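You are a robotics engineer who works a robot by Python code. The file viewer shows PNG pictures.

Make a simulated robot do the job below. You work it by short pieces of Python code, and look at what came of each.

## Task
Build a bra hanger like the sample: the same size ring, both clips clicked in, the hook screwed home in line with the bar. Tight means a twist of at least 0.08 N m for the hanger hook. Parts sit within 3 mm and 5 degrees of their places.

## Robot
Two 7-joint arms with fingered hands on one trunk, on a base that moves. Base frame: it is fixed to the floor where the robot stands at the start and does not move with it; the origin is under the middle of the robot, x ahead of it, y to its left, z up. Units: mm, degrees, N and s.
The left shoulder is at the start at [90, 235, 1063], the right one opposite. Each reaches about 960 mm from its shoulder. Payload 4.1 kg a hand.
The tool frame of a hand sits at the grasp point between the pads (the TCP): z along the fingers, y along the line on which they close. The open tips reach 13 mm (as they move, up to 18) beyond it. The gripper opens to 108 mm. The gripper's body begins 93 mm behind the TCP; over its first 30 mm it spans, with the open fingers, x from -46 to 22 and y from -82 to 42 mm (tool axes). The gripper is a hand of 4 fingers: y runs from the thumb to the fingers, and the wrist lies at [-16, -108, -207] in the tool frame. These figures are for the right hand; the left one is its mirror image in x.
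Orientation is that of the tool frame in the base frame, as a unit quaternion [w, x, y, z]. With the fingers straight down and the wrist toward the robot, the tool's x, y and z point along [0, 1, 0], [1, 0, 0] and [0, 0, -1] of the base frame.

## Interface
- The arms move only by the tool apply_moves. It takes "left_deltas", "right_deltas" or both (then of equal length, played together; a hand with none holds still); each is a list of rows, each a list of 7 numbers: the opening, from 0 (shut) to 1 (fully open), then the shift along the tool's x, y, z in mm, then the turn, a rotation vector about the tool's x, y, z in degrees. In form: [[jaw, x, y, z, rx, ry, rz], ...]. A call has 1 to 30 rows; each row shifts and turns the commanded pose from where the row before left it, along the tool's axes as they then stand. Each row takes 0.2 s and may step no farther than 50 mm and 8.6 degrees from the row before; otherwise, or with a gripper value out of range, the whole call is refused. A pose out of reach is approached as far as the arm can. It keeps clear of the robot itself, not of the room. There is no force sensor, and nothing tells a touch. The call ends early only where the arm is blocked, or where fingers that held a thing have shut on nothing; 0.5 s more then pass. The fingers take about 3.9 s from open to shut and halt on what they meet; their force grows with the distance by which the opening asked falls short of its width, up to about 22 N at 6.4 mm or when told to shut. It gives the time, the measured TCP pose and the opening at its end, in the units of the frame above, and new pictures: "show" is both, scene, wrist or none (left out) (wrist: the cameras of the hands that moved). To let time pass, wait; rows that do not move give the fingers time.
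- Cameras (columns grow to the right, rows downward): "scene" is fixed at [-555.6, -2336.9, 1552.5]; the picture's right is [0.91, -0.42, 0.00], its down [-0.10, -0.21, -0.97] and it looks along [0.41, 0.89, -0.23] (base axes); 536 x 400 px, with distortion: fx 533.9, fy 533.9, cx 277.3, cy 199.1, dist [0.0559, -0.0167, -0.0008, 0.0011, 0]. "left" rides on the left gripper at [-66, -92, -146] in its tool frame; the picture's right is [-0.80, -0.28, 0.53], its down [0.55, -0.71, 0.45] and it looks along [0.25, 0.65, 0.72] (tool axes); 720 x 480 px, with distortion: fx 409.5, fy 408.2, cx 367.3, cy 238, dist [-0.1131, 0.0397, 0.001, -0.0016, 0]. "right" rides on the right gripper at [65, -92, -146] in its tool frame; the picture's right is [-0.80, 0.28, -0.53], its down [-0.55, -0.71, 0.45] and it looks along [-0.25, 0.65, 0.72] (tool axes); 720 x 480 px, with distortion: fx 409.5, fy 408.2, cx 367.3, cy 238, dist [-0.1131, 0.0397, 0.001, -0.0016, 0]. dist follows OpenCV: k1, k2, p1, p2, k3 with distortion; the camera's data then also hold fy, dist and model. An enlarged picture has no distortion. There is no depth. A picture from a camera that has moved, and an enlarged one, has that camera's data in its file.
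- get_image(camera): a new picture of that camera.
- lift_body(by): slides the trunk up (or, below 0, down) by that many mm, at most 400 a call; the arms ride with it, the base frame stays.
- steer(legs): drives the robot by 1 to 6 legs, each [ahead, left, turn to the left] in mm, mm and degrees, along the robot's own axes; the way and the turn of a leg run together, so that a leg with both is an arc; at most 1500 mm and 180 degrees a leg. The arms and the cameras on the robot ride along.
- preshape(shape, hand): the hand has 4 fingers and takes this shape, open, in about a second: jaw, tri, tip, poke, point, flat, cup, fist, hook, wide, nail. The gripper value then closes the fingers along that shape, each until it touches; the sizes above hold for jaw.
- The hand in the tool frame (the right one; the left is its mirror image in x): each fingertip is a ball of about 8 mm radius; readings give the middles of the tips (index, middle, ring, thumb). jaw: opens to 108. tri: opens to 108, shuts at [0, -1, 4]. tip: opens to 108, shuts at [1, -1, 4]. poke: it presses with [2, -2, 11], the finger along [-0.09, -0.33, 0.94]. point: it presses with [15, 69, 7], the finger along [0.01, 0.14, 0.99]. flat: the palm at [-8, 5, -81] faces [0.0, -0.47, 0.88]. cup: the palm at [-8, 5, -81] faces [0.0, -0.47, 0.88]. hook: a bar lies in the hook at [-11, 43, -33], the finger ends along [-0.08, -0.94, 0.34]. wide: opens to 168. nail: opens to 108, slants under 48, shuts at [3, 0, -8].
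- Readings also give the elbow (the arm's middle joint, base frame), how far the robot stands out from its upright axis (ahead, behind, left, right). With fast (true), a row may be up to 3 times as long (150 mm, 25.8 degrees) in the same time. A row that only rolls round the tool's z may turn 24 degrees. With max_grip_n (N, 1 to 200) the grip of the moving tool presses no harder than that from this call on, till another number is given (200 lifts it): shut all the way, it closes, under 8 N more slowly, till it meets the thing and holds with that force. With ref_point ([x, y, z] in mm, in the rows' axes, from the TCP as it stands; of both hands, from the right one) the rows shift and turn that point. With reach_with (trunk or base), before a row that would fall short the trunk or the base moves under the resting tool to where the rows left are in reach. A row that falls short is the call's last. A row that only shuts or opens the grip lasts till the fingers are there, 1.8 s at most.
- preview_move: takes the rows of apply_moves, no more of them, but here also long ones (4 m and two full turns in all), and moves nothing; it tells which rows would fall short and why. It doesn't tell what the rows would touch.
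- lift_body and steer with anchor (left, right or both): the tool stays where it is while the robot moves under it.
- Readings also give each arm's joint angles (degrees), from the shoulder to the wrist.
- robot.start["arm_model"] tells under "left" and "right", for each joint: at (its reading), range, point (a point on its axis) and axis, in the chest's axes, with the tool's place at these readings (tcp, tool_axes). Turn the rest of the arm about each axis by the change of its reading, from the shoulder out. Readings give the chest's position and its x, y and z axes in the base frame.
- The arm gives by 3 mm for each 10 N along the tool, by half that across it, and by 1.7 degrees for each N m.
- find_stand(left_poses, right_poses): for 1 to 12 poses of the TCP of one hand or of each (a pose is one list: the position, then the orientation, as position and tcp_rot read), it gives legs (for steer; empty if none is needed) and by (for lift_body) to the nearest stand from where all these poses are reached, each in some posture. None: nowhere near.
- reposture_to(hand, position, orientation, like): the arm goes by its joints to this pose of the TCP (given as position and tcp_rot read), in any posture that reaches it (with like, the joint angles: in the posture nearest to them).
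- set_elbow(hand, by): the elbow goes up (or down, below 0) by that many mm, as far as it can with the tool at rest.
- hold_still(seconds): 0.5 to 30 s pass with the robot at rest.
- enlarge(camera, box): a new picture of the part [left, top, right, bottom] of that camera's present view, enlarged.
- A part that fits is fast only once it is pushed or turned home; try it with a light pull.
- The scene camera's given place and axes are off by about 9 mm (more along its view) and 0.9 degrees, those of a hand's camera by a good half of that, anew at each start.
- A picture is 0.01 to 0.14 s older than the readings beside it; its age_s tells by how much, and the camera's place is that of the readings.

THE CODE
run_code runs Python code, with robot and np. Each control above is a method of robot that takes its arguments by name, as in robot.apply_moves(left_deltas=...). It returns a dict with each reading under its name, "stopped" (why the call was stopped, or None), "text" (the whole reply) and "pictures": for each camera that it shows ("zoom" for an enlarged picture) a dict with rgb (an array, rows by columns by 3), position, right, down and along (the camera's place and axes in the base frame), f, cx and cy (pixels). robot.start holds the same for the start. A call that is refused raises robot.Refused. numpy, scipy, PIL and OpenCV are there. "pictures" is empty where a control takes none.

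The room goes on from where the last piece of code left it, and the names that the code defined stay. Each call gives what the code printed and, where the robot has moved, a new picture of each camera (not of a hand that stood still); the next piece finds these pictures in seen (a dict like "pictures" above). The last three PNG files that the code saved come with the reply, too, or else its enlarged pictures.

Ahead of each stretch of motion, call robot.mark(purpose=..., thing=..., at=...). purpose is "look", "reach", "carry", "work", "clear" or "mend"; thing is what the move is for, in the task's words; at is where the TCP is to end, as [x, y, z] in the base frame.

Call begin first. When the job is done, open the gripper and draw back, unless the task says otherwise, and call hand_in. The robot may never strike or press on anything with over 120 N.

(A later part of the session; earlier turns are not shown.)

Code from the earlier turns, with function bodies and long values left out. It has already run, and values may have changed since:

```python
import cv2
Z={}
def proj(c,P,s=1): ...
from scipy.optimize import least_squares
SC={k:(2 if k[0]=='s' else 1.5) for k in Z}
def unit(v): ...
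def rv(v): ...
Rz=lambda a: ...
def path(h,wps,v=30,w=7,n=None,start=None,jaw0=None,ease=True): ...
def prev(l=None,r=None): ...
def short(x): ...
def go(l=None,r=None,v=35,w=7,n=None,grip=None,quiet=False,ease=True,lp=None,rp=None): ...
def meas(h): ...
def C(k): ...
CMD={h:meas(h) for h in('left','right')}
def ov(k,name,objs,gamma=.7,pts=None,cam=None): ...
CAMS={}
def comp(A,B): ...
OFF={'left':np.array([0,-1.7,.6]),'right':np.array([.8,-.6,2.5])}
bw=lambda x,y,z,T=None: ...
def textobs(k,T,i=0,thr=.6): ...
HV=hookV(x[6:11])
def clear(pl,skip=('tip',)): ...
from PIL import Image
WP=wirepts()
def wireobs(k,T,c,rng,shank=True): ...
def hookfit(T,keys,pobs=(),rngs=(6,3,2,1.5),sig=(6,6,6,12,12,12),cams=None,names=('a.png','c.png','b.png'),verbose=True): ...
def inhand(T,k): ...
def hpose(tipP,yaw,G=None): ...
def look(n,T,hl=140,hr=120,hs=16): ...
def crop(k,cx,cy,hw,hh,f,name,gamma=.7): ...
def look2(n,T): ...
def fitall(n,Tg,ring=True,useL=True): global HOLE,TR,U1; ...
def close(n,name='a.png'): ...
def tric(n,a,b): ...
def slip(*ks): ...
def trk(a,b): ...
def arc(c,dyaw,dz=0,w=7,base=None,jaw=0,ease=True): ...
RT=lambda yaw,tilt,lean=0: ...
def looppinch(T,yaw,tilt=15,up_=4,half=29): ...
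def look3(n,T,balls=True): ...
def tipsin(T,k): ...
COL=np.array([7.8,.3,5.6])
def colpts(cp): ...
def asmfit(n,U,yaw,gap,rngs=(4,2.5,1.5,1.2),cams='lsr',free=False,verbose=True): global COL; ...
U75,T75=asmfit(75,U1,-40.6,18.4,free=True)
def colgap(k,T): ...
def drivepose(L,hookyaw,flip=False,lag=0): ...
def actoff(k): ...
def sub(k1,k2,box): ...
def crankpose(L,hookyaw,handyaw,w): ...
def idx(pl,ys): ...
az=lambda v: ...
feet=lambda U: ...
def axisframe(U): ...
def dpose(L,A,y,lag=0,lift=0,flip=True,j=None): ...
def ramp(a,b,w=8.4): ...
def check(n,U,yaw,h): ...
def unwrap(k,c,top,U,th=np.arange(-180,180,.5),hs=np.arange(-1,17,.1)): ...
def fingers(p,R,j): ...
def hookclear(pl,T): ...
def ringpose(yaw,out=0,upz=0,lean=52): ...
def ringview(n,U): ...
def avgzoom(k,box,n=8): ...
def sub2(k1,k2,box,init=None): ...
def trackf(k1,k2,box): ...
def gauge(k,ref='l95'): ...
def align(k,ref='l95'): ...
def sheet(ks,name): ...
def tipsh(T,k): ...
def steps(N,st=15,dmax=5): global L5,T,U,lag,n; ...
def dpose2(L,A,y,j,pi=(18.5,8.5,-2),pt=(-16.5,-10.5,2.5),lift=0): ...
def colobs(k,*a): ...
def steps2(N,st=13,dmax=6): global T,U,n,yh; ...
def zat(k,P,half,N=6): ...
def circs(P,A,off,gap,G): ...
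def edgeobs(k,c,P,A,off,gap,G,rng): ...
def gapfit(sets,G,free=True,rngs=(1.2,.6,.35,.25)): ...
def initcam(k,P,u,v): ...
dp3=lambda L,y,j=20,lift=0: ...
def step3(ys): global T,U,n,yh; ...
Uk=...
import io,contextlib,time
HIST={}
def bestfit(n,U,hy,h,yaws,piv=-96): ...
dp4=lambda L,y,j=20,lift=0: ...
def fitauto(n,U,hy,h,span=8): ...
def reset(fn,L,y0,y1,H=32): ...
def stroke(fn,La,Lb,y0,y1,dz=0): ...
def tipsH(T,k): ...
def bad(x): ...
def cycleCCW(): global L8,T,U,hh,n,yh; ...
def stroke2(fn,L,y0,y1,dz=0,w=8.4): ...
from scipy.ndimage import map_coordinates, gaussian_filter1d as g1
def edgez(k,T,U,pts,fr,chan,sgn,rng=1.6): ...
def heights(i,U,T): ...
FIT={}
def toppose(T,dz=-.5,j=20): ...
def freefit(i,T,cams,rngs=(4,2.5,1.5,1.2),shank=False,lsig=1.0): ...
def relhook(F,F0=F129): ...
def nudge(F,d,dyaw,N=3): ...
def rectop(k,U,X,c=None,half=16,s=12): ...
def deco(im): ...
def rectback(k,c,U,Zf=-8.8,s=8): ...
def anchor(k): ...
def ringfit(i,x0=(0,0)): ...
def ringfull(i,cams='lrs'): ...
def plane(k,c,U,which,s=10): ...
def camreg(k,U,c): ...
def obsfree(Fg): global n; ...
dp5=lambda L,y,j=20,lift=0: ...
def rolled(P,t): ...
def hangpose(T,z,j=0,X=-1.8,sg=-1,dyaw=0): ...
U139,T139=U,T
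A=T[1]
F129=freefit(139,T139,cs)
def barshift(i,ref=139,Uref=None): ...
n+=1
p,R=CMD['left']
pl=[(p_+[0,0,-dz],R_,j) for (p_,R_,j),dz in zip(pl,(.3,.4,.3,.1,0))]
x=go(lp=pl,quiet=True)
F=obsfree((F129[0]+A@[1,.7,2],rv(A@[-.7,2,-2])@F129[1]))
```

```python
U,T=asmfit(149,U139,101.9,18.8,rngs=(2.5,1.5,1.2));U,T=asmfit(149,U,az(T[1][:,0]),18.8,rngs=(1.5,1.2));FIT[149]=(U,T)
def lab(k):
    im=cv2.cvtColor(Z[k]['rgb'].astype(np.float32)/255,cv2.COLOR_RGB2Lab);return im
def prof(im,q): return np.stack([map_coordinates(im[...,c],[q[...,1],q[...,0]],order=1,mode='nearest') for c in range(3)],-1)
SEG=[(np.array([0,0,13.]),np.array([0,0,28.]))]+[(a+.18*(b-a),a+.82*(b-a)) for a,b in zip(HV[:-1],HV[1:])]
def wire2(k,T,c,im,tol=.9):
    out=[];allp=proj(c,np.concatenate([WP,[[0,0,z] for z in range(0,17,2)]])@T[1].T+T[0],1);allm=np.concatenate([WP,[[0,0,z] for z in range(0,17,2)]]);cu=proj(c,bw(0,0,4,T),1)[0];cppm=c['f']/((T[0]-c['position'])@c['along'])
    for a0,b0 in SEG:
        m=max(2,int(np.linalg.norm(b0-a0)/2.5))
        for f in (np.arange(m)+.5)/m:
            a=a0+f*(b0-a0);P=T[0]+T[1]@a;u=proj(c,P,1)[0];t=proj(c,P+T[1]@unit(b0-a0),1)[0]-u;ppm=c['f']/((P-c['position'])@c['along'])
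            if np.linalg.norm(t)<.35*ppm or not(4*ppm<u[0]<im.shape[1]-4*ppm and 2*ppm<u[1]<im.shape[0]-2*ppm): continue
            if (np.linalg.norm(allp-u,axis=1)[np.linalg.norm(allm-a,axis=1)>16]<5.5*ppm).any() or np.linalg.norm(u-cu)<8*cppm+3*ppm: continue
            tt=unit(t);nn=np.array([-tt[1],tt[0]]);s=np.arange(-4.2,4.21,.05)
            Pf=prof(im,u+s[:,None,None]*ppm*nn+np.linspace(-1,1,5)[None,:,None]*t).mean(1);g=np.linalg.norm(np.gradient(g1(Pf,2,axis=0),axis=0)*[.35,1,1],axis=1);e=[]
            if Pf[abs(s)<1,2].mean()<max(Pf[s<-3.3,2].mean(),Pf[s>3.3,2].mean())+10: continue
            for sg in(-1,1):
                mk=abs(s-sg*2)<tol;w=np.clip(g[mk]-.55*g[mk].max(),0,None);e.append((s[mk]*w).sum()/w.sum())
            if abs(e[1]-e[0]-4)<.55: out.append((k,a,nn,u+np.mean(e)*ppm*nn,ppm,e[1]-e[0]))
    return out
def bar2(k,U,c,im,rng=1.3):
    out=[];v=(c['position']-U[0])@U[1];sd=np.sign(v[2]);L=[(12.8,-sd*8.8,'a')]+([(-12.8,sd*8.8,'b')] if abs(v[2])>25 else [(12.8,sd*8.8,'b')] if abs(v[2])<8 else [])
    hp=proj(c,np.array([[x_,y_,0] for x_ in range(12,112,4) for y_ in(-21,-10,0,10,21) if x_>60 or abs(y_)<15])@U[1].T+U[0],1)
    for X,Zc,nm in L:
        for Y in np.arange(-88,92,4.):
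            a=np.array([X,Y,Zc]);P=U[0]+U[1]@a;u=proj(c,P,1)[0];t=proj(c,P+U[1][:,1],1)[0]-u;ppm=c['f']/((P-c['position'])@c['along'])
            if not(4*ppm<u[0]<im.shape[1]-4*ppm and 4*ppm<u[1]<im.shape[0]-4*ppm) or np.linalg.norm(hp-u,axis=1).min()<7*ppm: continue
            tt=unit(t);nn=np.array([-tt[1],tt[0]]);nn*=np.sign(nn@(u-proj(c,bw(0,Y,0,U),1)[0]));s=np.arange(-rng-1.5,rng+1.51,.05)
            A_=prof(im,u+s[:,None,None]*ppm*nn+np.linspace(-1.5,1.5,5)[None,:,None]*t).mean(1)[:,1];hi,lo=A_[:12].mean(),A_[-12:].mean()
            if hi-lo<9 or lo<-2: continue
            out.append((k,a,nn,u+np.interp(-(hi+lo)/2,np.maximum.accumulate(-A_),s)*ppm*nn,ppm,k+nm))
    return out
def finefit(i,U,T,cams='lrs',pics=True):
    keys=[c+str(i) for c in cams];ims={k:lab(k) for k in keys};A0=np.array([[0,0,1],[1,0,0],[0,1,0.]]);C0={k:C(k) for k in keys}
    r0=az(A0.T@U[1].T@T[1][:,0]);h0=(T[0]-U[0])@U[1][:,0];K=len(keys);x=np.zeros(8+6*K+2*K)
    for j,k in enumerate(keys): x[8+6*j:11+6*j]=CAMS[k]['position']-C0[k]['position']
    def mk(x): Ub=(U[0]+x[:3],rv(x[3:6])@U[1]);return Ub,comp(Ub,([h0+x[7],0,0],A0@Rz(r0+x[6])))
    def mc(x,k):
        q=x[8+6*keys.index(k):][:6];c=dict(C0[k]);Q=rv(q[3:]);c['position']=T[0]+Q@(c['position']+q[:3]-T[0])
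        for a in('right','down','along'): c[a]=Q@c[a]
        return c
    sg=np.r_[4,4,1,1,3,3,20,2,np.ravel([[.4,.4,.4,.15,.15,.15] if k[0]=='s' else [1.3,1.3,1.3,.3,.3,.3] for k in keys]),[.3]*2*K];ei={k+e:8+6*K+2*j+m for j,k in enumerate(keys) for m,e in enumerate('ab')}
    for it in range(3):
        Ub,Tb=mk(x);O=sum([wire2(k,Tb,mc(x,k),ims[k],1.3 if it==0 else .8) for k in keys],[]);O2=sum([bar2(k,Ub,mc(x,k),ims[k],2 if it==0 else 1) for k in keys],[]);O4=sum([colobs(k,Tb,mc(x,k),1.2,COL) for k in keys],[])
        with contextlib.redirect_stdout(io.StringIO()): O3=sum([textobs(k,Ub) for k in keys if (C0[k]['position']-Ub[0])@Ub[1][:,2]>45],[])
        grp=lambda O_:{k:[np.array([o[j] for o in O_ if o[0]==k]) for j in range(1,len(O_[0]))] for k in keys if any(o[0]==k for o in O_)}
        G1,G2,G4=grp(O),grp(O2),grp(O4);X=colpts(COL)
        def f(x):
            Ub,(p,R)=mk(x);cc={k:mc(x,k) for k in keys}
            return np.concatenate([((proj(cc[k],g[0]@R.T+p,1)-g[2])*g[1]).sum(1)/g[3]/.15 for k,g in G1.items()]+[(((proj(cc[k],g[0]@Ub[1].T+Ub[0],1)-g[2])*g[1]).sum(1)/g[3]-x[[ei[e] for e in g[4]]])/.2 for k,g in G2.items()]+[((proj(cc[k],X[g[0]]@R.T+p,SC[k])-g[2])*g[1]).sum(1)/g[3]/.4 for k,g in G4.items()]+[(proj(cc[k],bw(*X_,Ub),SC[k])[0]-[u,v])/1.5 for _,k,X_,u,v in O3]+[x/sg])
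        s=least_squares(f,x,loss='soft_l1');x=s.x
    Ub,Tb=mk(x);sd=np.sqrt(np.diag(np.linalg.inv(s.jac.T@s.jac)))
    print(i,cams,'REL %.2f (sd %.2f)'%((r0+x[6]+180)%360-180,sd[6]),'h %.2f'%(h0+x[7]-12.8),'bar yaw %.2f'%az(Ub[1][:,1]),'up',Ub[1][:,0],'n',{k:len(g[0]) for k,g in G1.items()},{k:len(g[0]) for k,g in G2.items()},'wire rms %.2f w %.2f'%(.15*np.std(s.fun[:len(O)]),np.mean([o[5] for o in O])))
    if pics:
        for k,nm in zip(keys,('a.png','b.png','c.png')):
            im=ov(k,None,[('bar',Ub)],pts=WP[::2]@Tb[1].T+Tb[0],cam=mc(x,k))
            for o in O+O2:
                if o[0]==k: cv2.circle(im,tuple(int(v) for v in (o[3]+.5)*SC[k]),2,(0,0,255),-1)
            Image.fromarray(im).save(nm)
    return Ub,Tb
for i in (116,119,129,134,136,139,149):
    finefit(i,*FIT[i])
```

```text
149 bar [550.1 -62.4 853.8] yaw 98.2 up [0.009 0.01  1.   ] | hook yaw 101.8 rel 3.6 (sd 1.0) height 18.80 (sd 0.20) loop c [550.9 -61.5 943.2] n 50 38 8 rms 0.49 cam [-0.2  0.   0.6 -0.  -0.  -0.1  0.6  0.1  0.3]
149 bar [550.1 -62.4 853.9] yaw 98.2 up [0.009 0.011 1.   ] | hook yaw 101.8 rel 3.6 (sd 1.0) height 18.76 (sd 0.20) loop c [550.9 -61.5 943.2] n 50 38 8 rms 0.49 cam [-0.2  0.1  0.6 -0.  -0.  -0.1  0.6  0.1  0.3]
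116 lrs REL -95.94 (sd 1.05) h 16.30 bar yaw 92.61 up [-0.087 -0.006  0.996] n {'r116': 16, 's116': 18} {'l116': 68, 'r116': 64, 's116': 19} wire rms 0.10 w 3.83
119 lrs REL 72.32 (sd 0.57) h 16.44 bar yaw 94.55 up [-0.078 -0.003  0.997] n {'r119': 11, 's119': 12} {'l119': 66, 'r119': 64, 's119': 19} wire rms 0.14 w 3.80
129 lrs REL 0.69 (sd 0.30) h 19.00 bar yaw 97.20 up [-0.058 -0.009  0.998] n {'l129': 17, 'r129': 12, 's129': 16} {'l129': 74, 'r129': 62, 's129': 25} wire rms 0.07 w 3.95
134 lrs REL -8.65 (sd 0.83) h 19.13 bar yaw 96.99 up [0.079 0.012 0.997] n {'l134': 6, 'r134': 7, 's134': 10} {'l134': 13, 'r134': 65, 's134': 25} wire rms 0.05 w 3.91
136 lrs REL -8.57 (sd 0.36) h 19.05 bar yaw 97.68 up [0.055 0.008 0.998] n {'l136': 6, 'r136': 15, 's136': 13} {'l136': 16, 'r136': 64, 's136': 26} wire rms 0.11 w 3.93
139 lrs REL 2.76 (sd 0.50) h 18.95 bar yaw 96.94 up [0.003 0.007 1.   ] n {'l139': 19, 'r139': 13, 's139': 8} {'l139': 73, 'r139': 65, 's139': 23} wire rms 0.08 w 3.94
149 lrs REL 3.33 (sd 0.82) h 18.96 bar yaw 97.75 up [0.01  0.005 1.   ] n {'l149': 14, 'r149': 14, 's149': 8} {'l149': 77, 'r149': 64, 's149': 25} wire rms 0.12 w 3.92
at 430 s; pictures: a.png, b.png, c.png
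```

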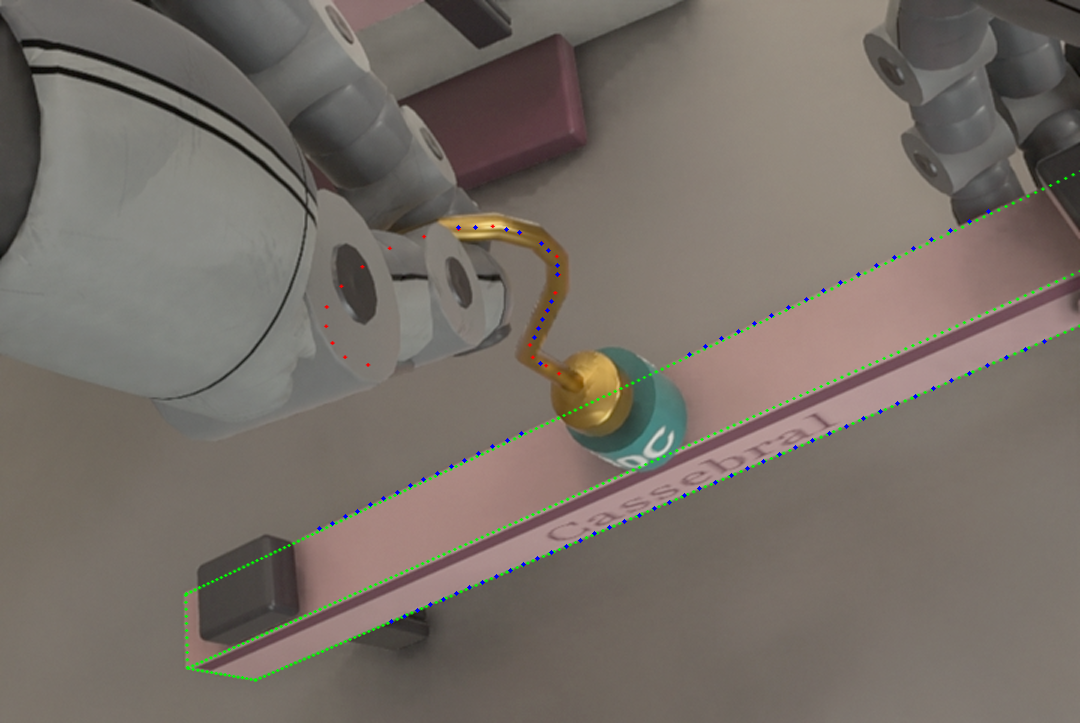

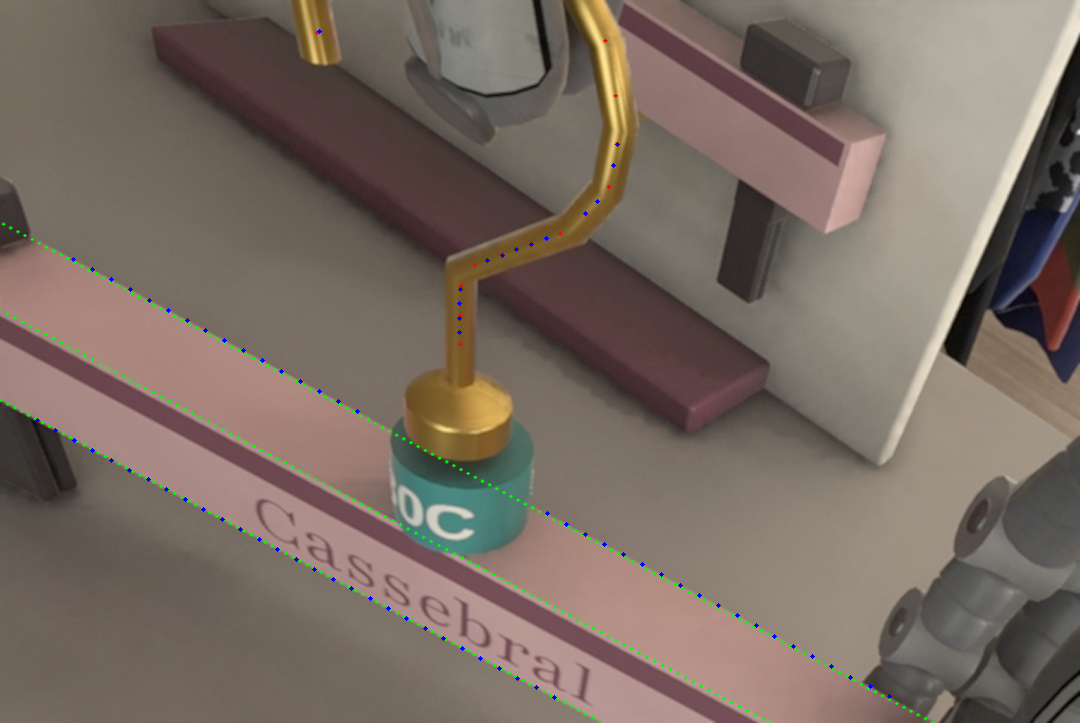

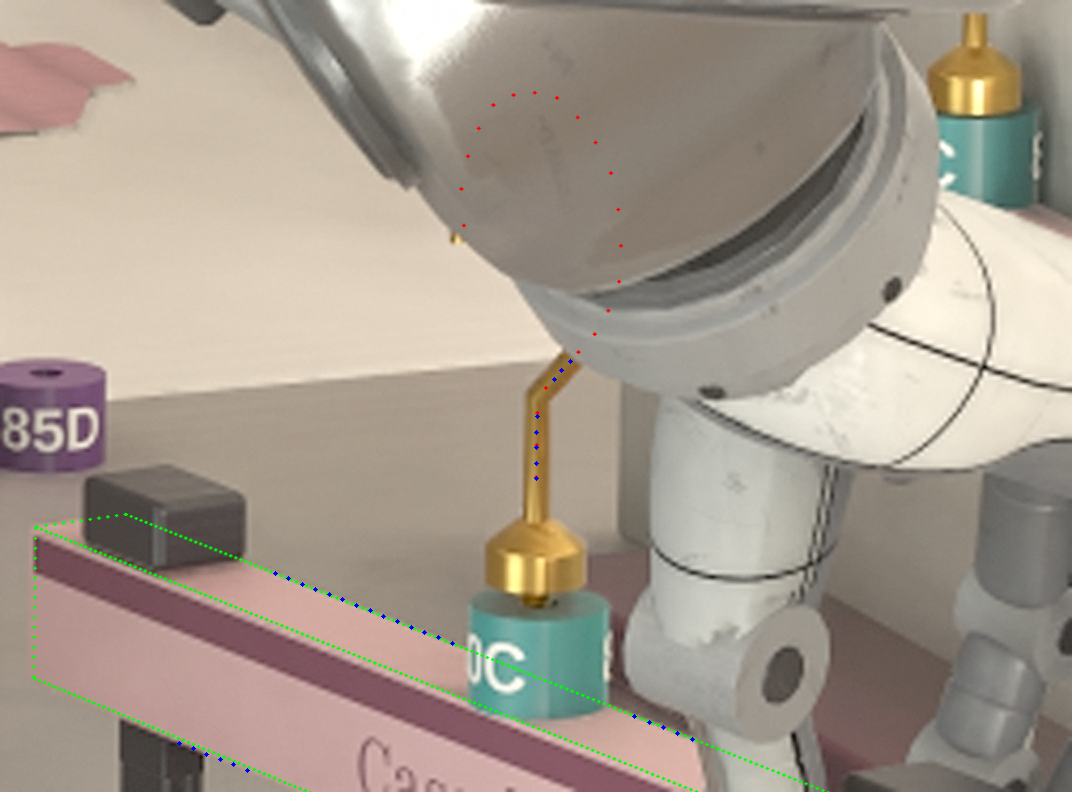

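```python
Ukeep,Tkeep=U,T
for i,Ug,hy_,h_ in ((73,U75,4.8,19),(72,U75,4.8,20.2),(115,(np.array([561.9,-62,852.9]),FIT[116][0][1]),-3,16),(116,FIT[116][0],-4,16),(114,Uk,-14,16.2),(111,HIST[111][0],-2,16),(110,HIST[110][0],4.6,16)):
    try:
        a=asmfit(i,Ug,hy_,h_,rngs=(3,2,1.2));finefit(i,*a,pics=(i==73))
    except Exception as e: print(i,e)
```

```text
73 bar [550.8 -60.8 852.9] yaw 100.8 up [ 0.004 -0.     1.   ] | hook yaw 4.7 rel -96.1 (sd 0.7) height 18.90 (sd 0.18) loop c [551.2 -60.8 942.4] n 78 36 6 rms 0.73 cam [ 0.2 -1.1  0.8  0.  -0.  -0.1 -0.2  1.5  1.3]
73 lrs REL -95.52 (sd 0.25) h 19.04 bar yaw 100.31 up [0.005 0.002 1.   ] n {'l73': 23, 'r73': 10, 's73': 18} {'l73': 40, 'r73': 45, 's73': 36} wire rms 0.08 w 3.94
72 bar [550.7 -61.  853. ] yaw 100.8 up [-0.004 -0.008  1.   ] | hook yaw 4.6 rel -96.1 (sd 0.7) height 20.12 (sd 0.18) loop c [550.3 -61.7 943.8] n 78 36 6 rms 0.70 cam [ 1.1 -1.1  0.9 -0.1 -0.  -0.2 -0.3  1.3  1.4]
72 lrs REL -95.77 (sd 0.25) h 20.11 bar yaw 100.47 up [-0.002 -0.002  1.   ] n {'l72': 23, 'r72': 11, 's72': 17} {'l72': 40, 'r72': 44, 's72': 36} wire rms 0.09 w 3.93
115 bar [562.  -61.9 852.9] yaw 93.4 up [-0.09   0.001  0.996] | hook yaw -2.7 rel -96.1 (sd 1.0) height 15.86 (sd 0.35) loop c [554.2 -61.8 939. ] n 45 44 4 rms 1.02 cam [-0.8  1.1  0.3  0.1 -0.1 -0.1 -0.  -0.2  0.7]
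115 lrs REL -95.30 (sd 0.37) h 16.21 bar yaw 92.65 up [-0.093 -0.     0.996] n {'l115': 18, 'r115': 9, 's115': 10} {'l115': 16, 'r115': 65, 's115': 19} wire rms 0.13 w 3.82
116 bar [562.4 -61.9 852.8] yaw 93.7 up [-0.092 -0.009  0.996] | hook yaw -4.4 rel -98.1 (sd 0.8) height 16.28 (sd 0.31) loop c [554.4 -62.7 939.3] n 70 44 4 rms 0.67 cam [-0.   0.9  0.1 -0.  -0.  -0.   0.2 -0.6  0.6]
116 lrs REL -95.87 (sd 1.06) h 16.27 bar yaw 92.60 up [-0.087 -0.005  0.996] n {'r116': 16, 's116': 18} {'l116': 68, 'r116': 66, 's116': 19} wire rms 0.11 w 3.83
114 bar [573.7 -61.7 853.2] yaw 85.6 up [-0.202  0.014  0.979] | hook yaw -13.6 rel -99.0 (sd 1.5) height 16.27 (sd 0.37) loop c [556.2 -60.5 938.3] n 52 39 4 rms 1.27 cam [ 0.   0.5  1.4 -0.1 -0.  -0.3  0.5 -0.1  1.8]
114 lrs REL -96.77 (sd 0.67) h 16.23 bar yaw 84.71 up [-0.199  0.015  0.98 ] n {'l114': 5, 'r114': 11, 's114': 13} {'l114': 44, 'r114': 52, 's114': 15} wire rms 0.10 w 3.76
111 bar [558.3 -60.4 853.2] yaw 95.3 up [-0.083 -0.006  0.997] | hook yaw -2.1 rel -97.4 (sd 0.9) height 16.09 (sd 0.30) loop c [551.1 -60.9 939.6] n 55 44 6 rms 0.84 cam [-0.1  2.2 -0.5  0.1 -0.  -0.  -0.7 -0.8  0.6]
111 lrs REL -95.93 (sd 0.42) h 16.16 bar yaw 95.11 up [-0.078 -0.01   0.997] n {'l111': 9, 'r111': 10, 's111': 12} {'l111': 49, 'r111': 65, 's111': 23} wire rms 0.07 w 3.76
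110 bar [555.3 -60.6 852.7] yaw 97.3 up [-0.06  -0.005  0.998] | hook yaw 4.5 rel -92.7 (sd 0.8) height 16.05 (sd 0.27) loop c [550.2 -61.  939.2] n 58 44 6 rms 0.70 cam [ 0.   2.8  0.   0.1 -0.  -0.  -0.8 -0.9  0.5]
110 lrs REL -92.42 (sd 0.38) h 16.22 bar yaw 96.96 up [-0.059 -0.009  0.998] n {'l110': 9, 'r110': 10, 's110': 12} {'l110': 37, 'r110': 65, 's110': 25} wire rms 0.08 w 3.80
at 430 s; pictures: a.png, c.png, b.png
```

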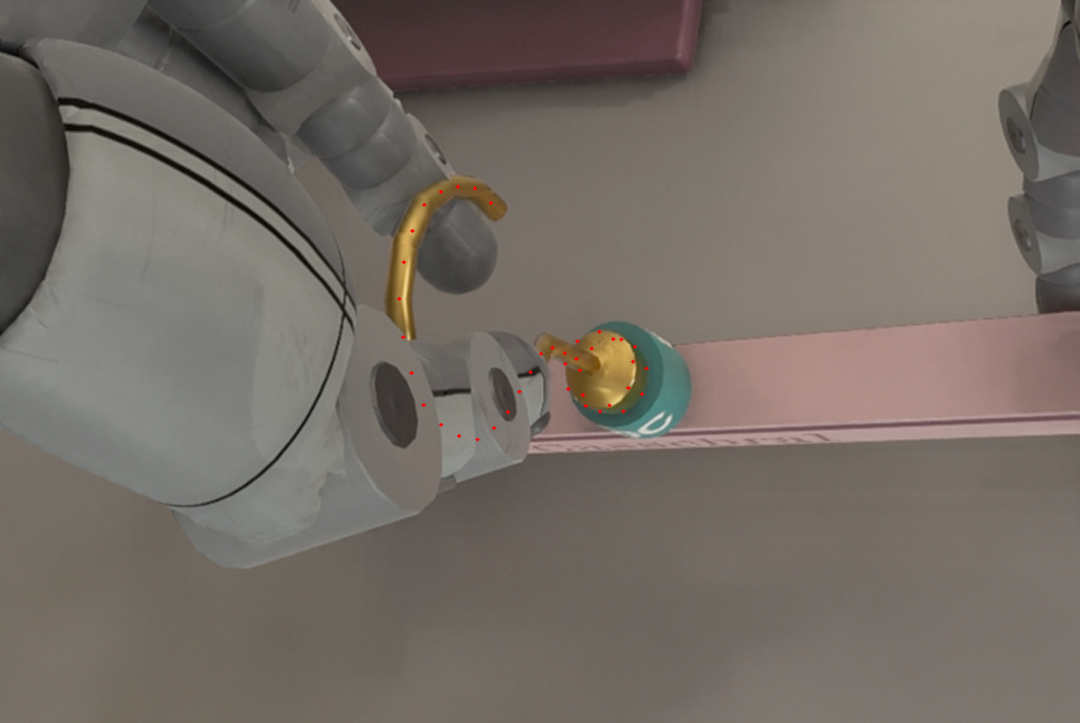

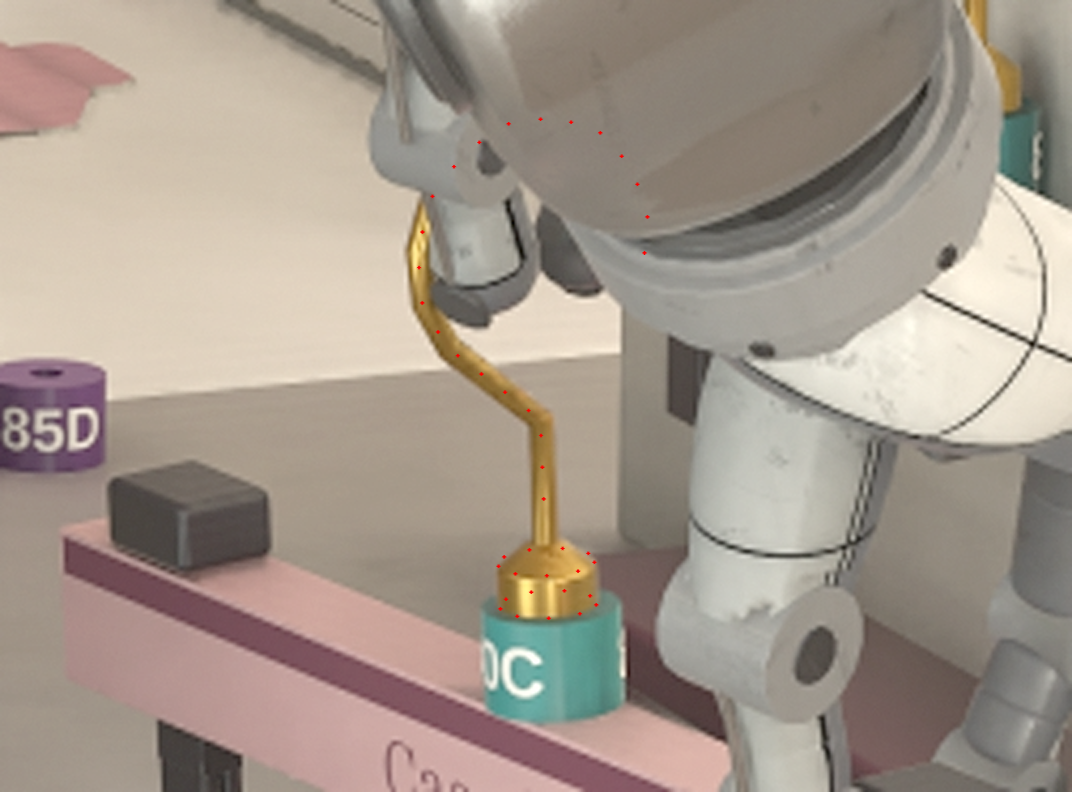

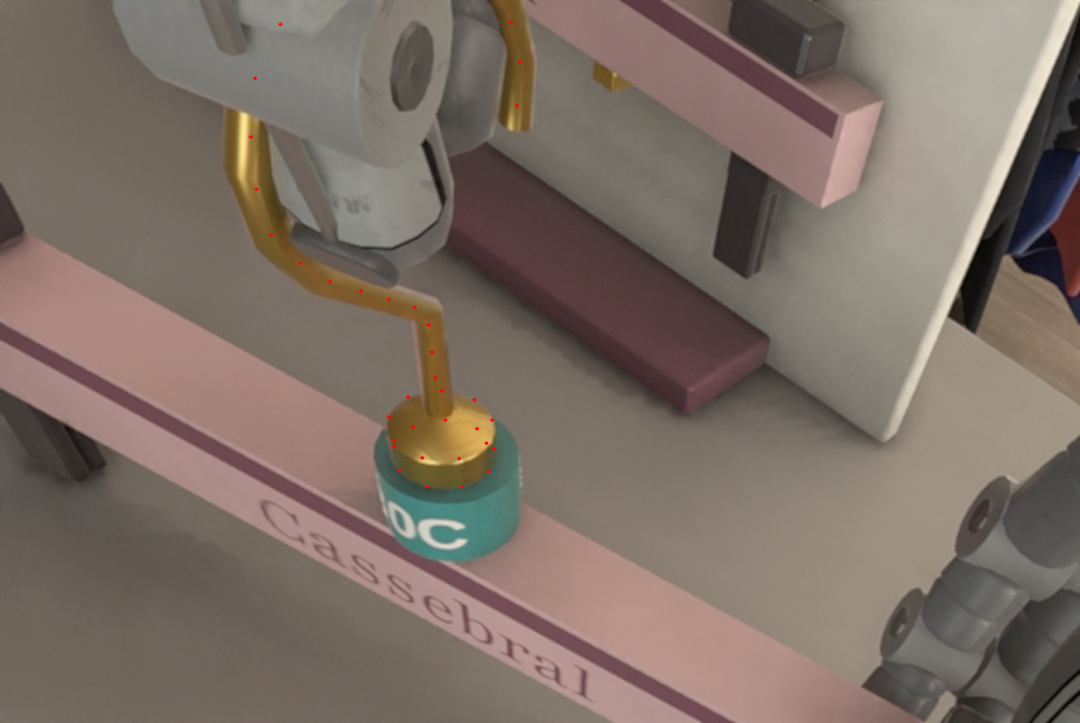

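```python
U,T=Ukeep,Tkeep;L8=bw(0,0,57.8,T)+[0,0,-.3];AX=np.eye(3);OFF['left']=np.array([0.,0.6,0.]);print('act-cmd',actoff('l149'))
p,R=CMD['left'];ty=az(R[:,1]);print(ty)
dp6=lambda L,y,j=20,lift=0:dp3(L,y-180,j,lift)      # y = hook yaw; tip yaw = y-146.5
pb=dp6(L8,ty+146.5,lift=2)
pl=[(p+A@[1.2,0,-1.2],R,4/108)];pl+=path('left',[pb],start=pl[0][:2],jaw0=8/108,n=3)+[dp6(L8,y) for y in ramp(ty+146.5,113)]
print([round(az(a[1][:,1])) for a in pl],hookclear(pl,T))
assert len(pl)<14 and min(c[0] for c in hookclear(pl,T)[2:])>=2
robot.mark(purpose='work',thing='hanger hook: screw it home in line with the bar',at=pl[-1][0].tolist())
x=go(lp=pl,grip=20);yh=113
if bad(x): CMD['left']=meas('left')
look3(n,T);U,T=fitauto(n,U,101.8,18.8);FIT[n]=(U,T);print(heights(n,U,T));finefit(n,U,T,'lr',False);finefit(n,U,T,'ls',False);finefit(n,U,T);n+=1
```

```text
act-cmd [0.628 0.377 0.308]
11.636184683701854
[12, 12, 13, 14, 10, 2, -5, -13, -20, -28, -31] [(4, 't1'), (8, 't1'), (10, 't1'), (12, 't1'), (12, 'midD'), (12, 'midD'), (11, 'itip'), (9, 'itip'), (7, 'itip'), (5, 'itip'), (4, 'itip')]
t 432.9 left pos [551.3 -62.5 946. ] err [ 0.906  1.188 -0.66 ] rot err [-0.1, 0.33, 0.02] w 19.6 
  q [124.1, 36.6, -120.6, 123.5, 57.0, -35.7, 101.0] elbow [406.0, 269.6, 1367.8] chest [4.7, -1.2, 1118.6] 
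  tips [[-0.1, 17.9, 4.1], [8.7, -3.7, -51.2], [27.1, -7.1, -60.1], [0.9, -17.8, 3.2]]
150 bar [549.6 -62.3 853.9] yaw 98.4 up [0.001 0.013 1.   ] | hook yaw 102.1 rel 3.7 (sd 1.0) height 18.61 (sd 0.30) loop c [549.6 -61.2 943.1] n 55 38 7 rms 0.41 cam [-0.  -0.1 -0.8 -0.   0.   0.   0.5 -0.2  0.6]
tips in hook frame [[-13.8, -14.0, 54.5], [11.4, 11.1, 58.1]]
actual-cmd [ 0.9  1.1 -1.4] gap measure 20.09 (array([533.9,  42.7, 802.8]), array([ 565.1, -168.6,  805.4]))
yaw err L 0.02 R 0.37 w 19.6
[19.43 19.2 ]
150 lr REL 3.78 (sd 0.49) h 18.49 bar yaw 97.85 up [-0.003  0.011  1.   ] n {'l150': 17, 'r150': 13} {'l150': 70, 'r150': 63} wire rms 0.06 w 3.97
150 ls REL 3.19 (sd 0.50) h 19.24 bar yaw 97.78 up [0.004 0.007 1.   ] n {'l150': 17, 's150': 8} {'l150': 70, 's150': 25} wire rms 0.06 w 3.75
150 lrs REL 3.61 (sd 0.47) h 18.93 bar yaw 97.85 up [0.001 0.006 1.   ] n {'l150': 17, 'r150': 14, 's150': 8} {'l150': 70, 'r150': 63, 's150': 25} wire rms 0.07 w 3.91
at 433 s; pictures: scene, left, a.png, b.png, c.png
```

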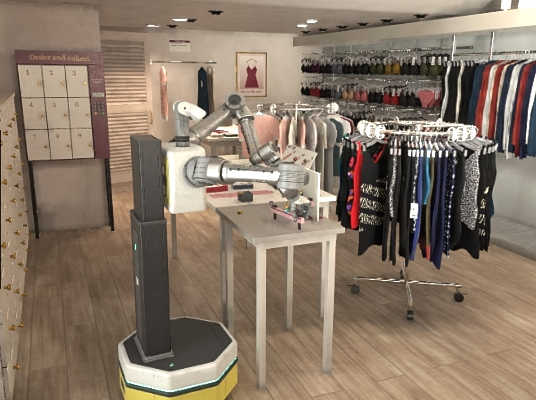

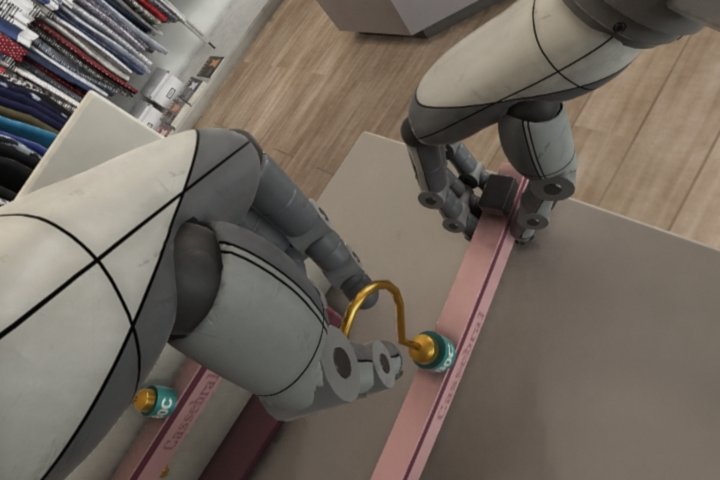

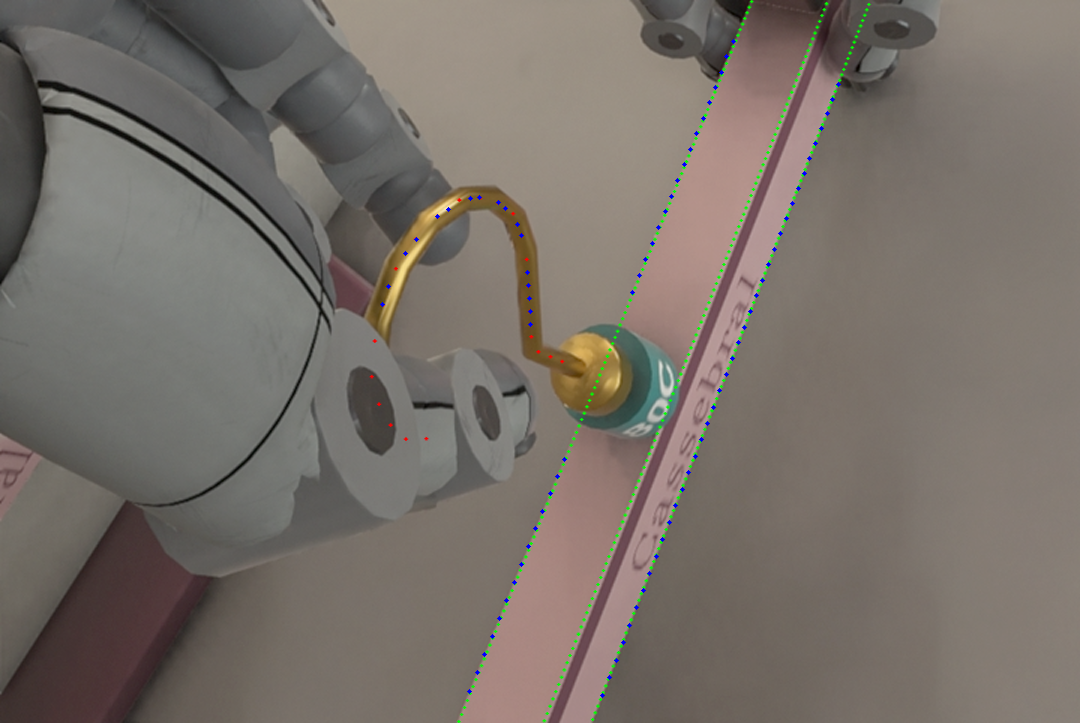

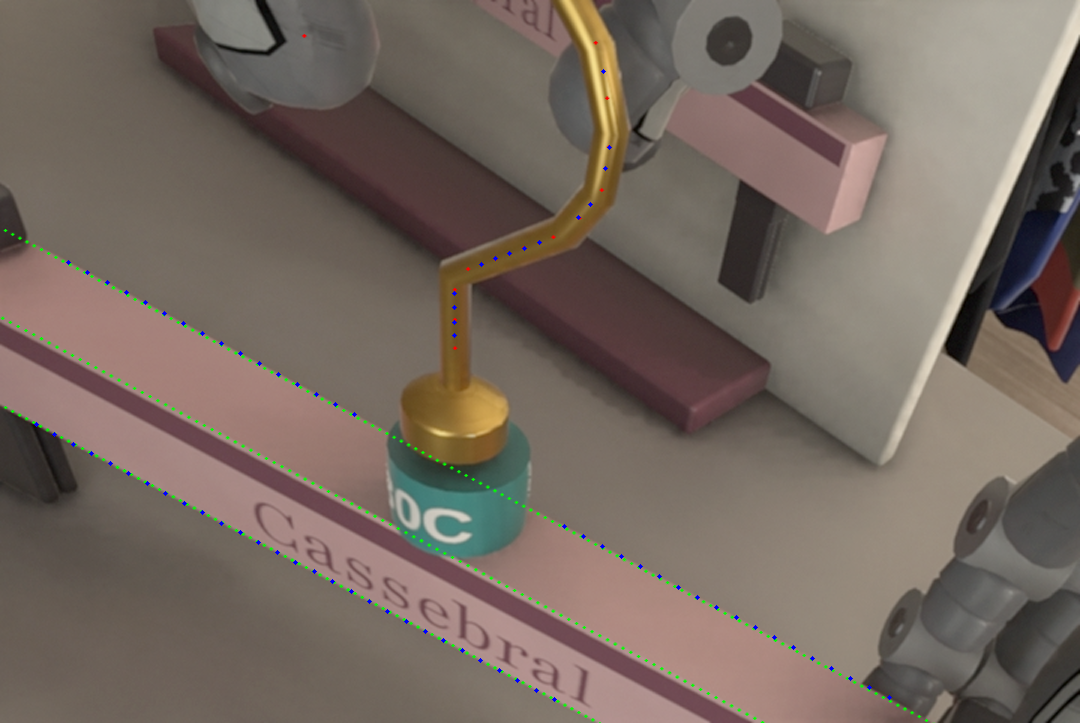

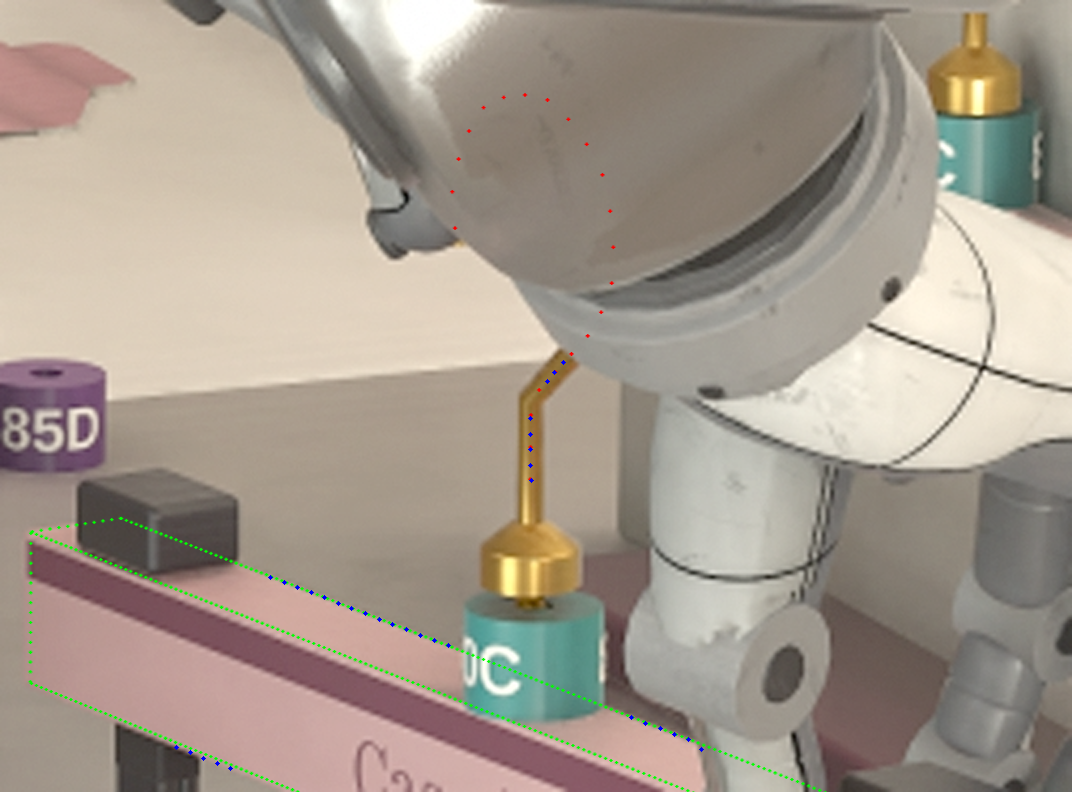

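```python
L8=np.array([549.8,-61.7,942.9]);OFF['left']=np.array([0.5,0.8,-0.3]);hh=18.1
pl=stroke2(dp6,L8,113,-271,-.8);print([round(az(a[1][:,1])) for a in pl][:5],len(pl),short(prev(l=pl[1::2])),clear(pl))
x=go(lp=pl);yh=-271;L8=L8+[0,0,-.8]
if bad(x): CMD['left']=meas('left')
look3(n,T);U,T=fitauto(n,U,92,hh);FIT[n]=(U,T);print(heights(n,U,T));n+=1
```

```text
[-36, -44, -52, -61, -69] 47 every row is in reach {'sample': (51, 'cam', 22), 'right': (28, 'cam', 36), 'hanger': (79, 'pip', 6), 'table': (155, 'pip', 24)}
t 443.3 left pos [549.1 -63.4 948. ] err [0.954 0.344 1.861] rot err [-0.03, 0.15, -0.03] w 19.3 
  q [110.4, 41.6, -103.3, 99.0, -80.3, 34.9, -156.7] elbow [433.0, 321.3, 1299.5] chest [4.8, -0.7, 1117.6] 
  tips [[-0.1, 17.9, 3.8], [8.7, -3.7, -51.2], [27.1, -7.1, -60.1], [1.1, -18.0, 3.3]]
151 bar [549.6 -62.8 853.8] yaw 98.3 up [-0.004  0.012  1.   ] | hook yaw 94.7 rel -3.5 (sd 0.9) height 17.77 (sd 0.23) loop c [549.2 -61.7 942.2] n 57 40 7 rms 0.42 cam [-0.1  0.5 -0.1 -0.   0.  -0.   0.5 -0.5  0.5]
tips in hook frame [[-16.5, -8.4, 58.3], [15.0, 8.4, 61.7]]
actual-cmd [0.8 0.8 1.8] gap measure 19.38 (array([534.4,  42.3, 802.6]), array([ 565.1, -169.1,  805.4]))
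yaw err L -0.03 R 0.37 w 19.3
[18.67 18.45]
at 443 s; pictures: scene, left, a.png, c.png, b.png
```

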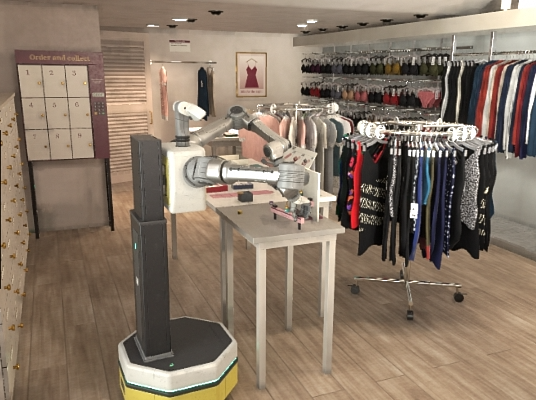

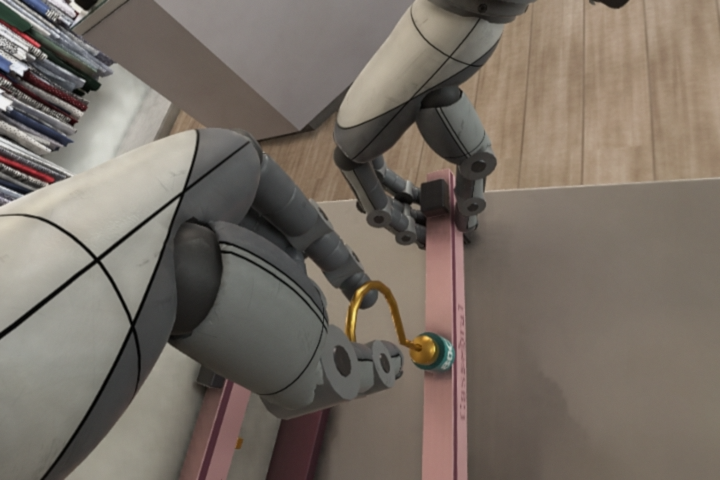

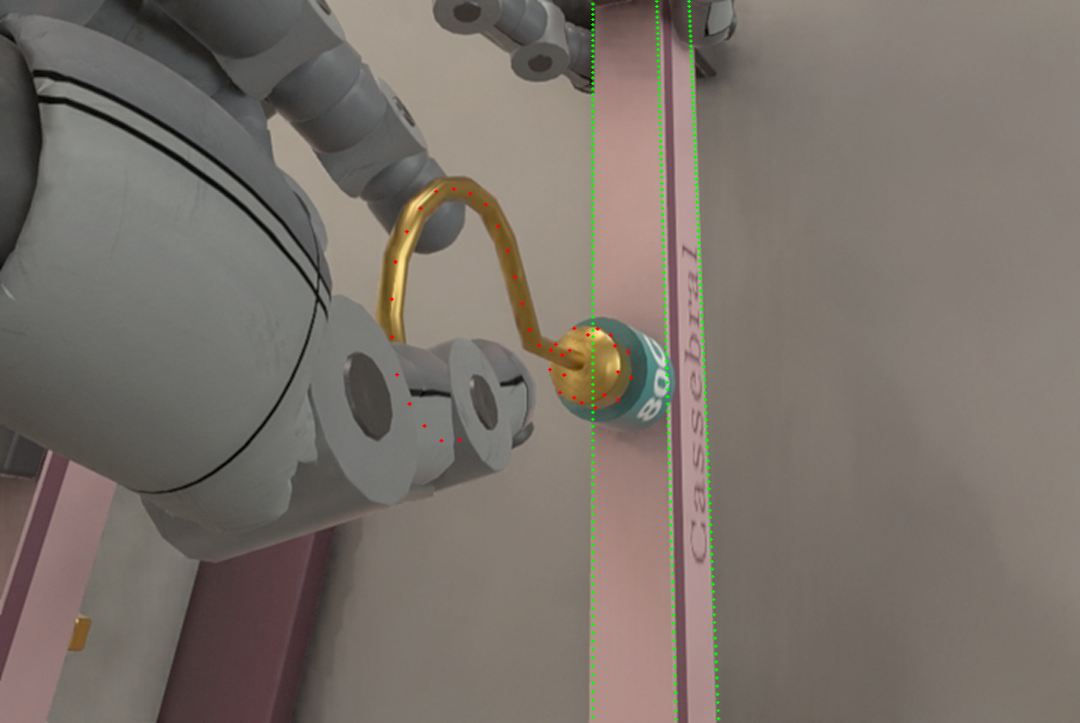

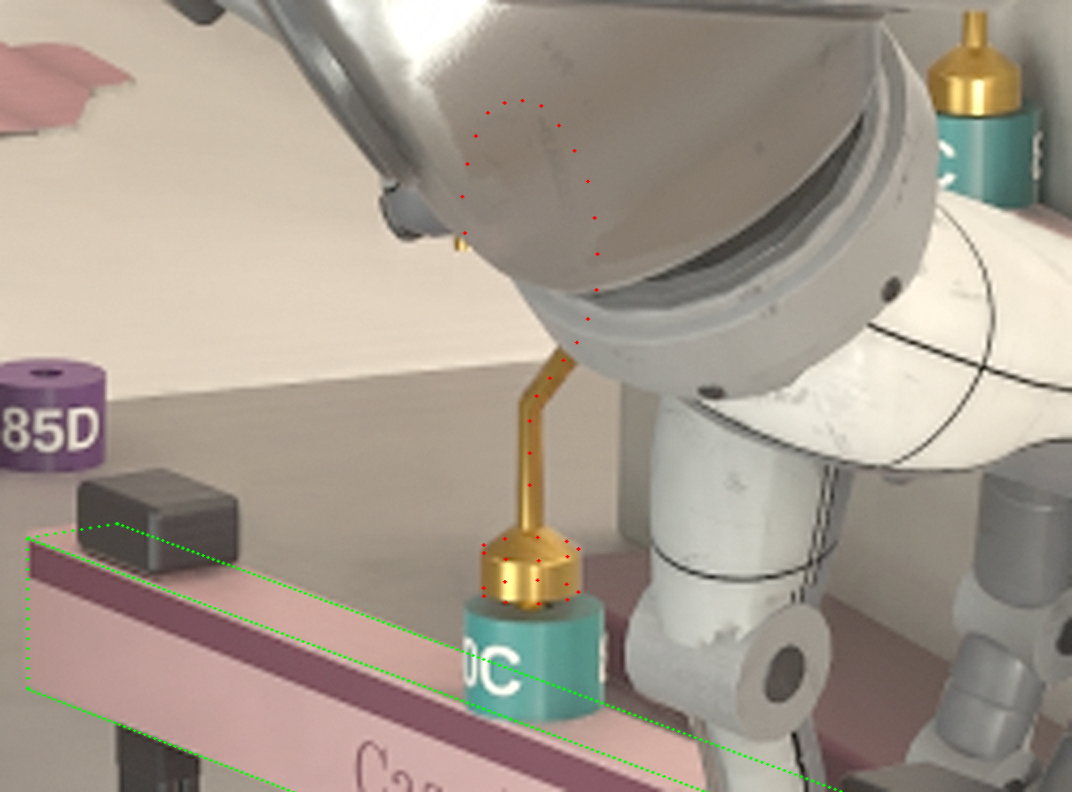

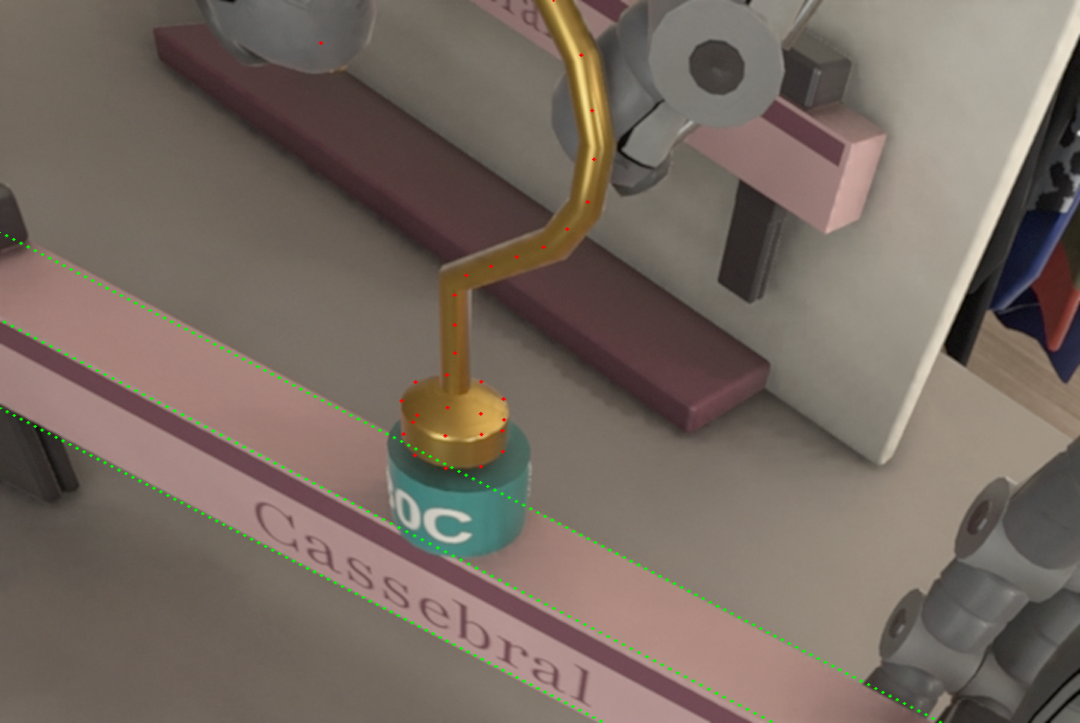

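```python
ringview(151,U);Image.open('a.png').save('b.png');ringview(119,FIT[119][0])
pl=reset(dp6,L8,-271,107);print([c[0] for c in hookclear(pl,T)],short(prev(l=pl[1::2])),[round(az(a[1][:,1])) for a in pl][-5:])
```

```text
[0, 3, 5, 6, 7, 7, 6, 6, 6, 6, 7, 8, 9, 8, 7, 7, 6, 5, 5, 5, 5, 6, 6, 7, 8, 8, 9, 10, 10, 10, 10, 9, 9, 8, 8, 7, 6, 5, 5, 5, 5, 5, 5, 5, 3, 3, 2, 4, 3] every row is in reach [-42, -37, -37, -39, -41]
at 443 s; pictures: scene, b.png, a.png
```

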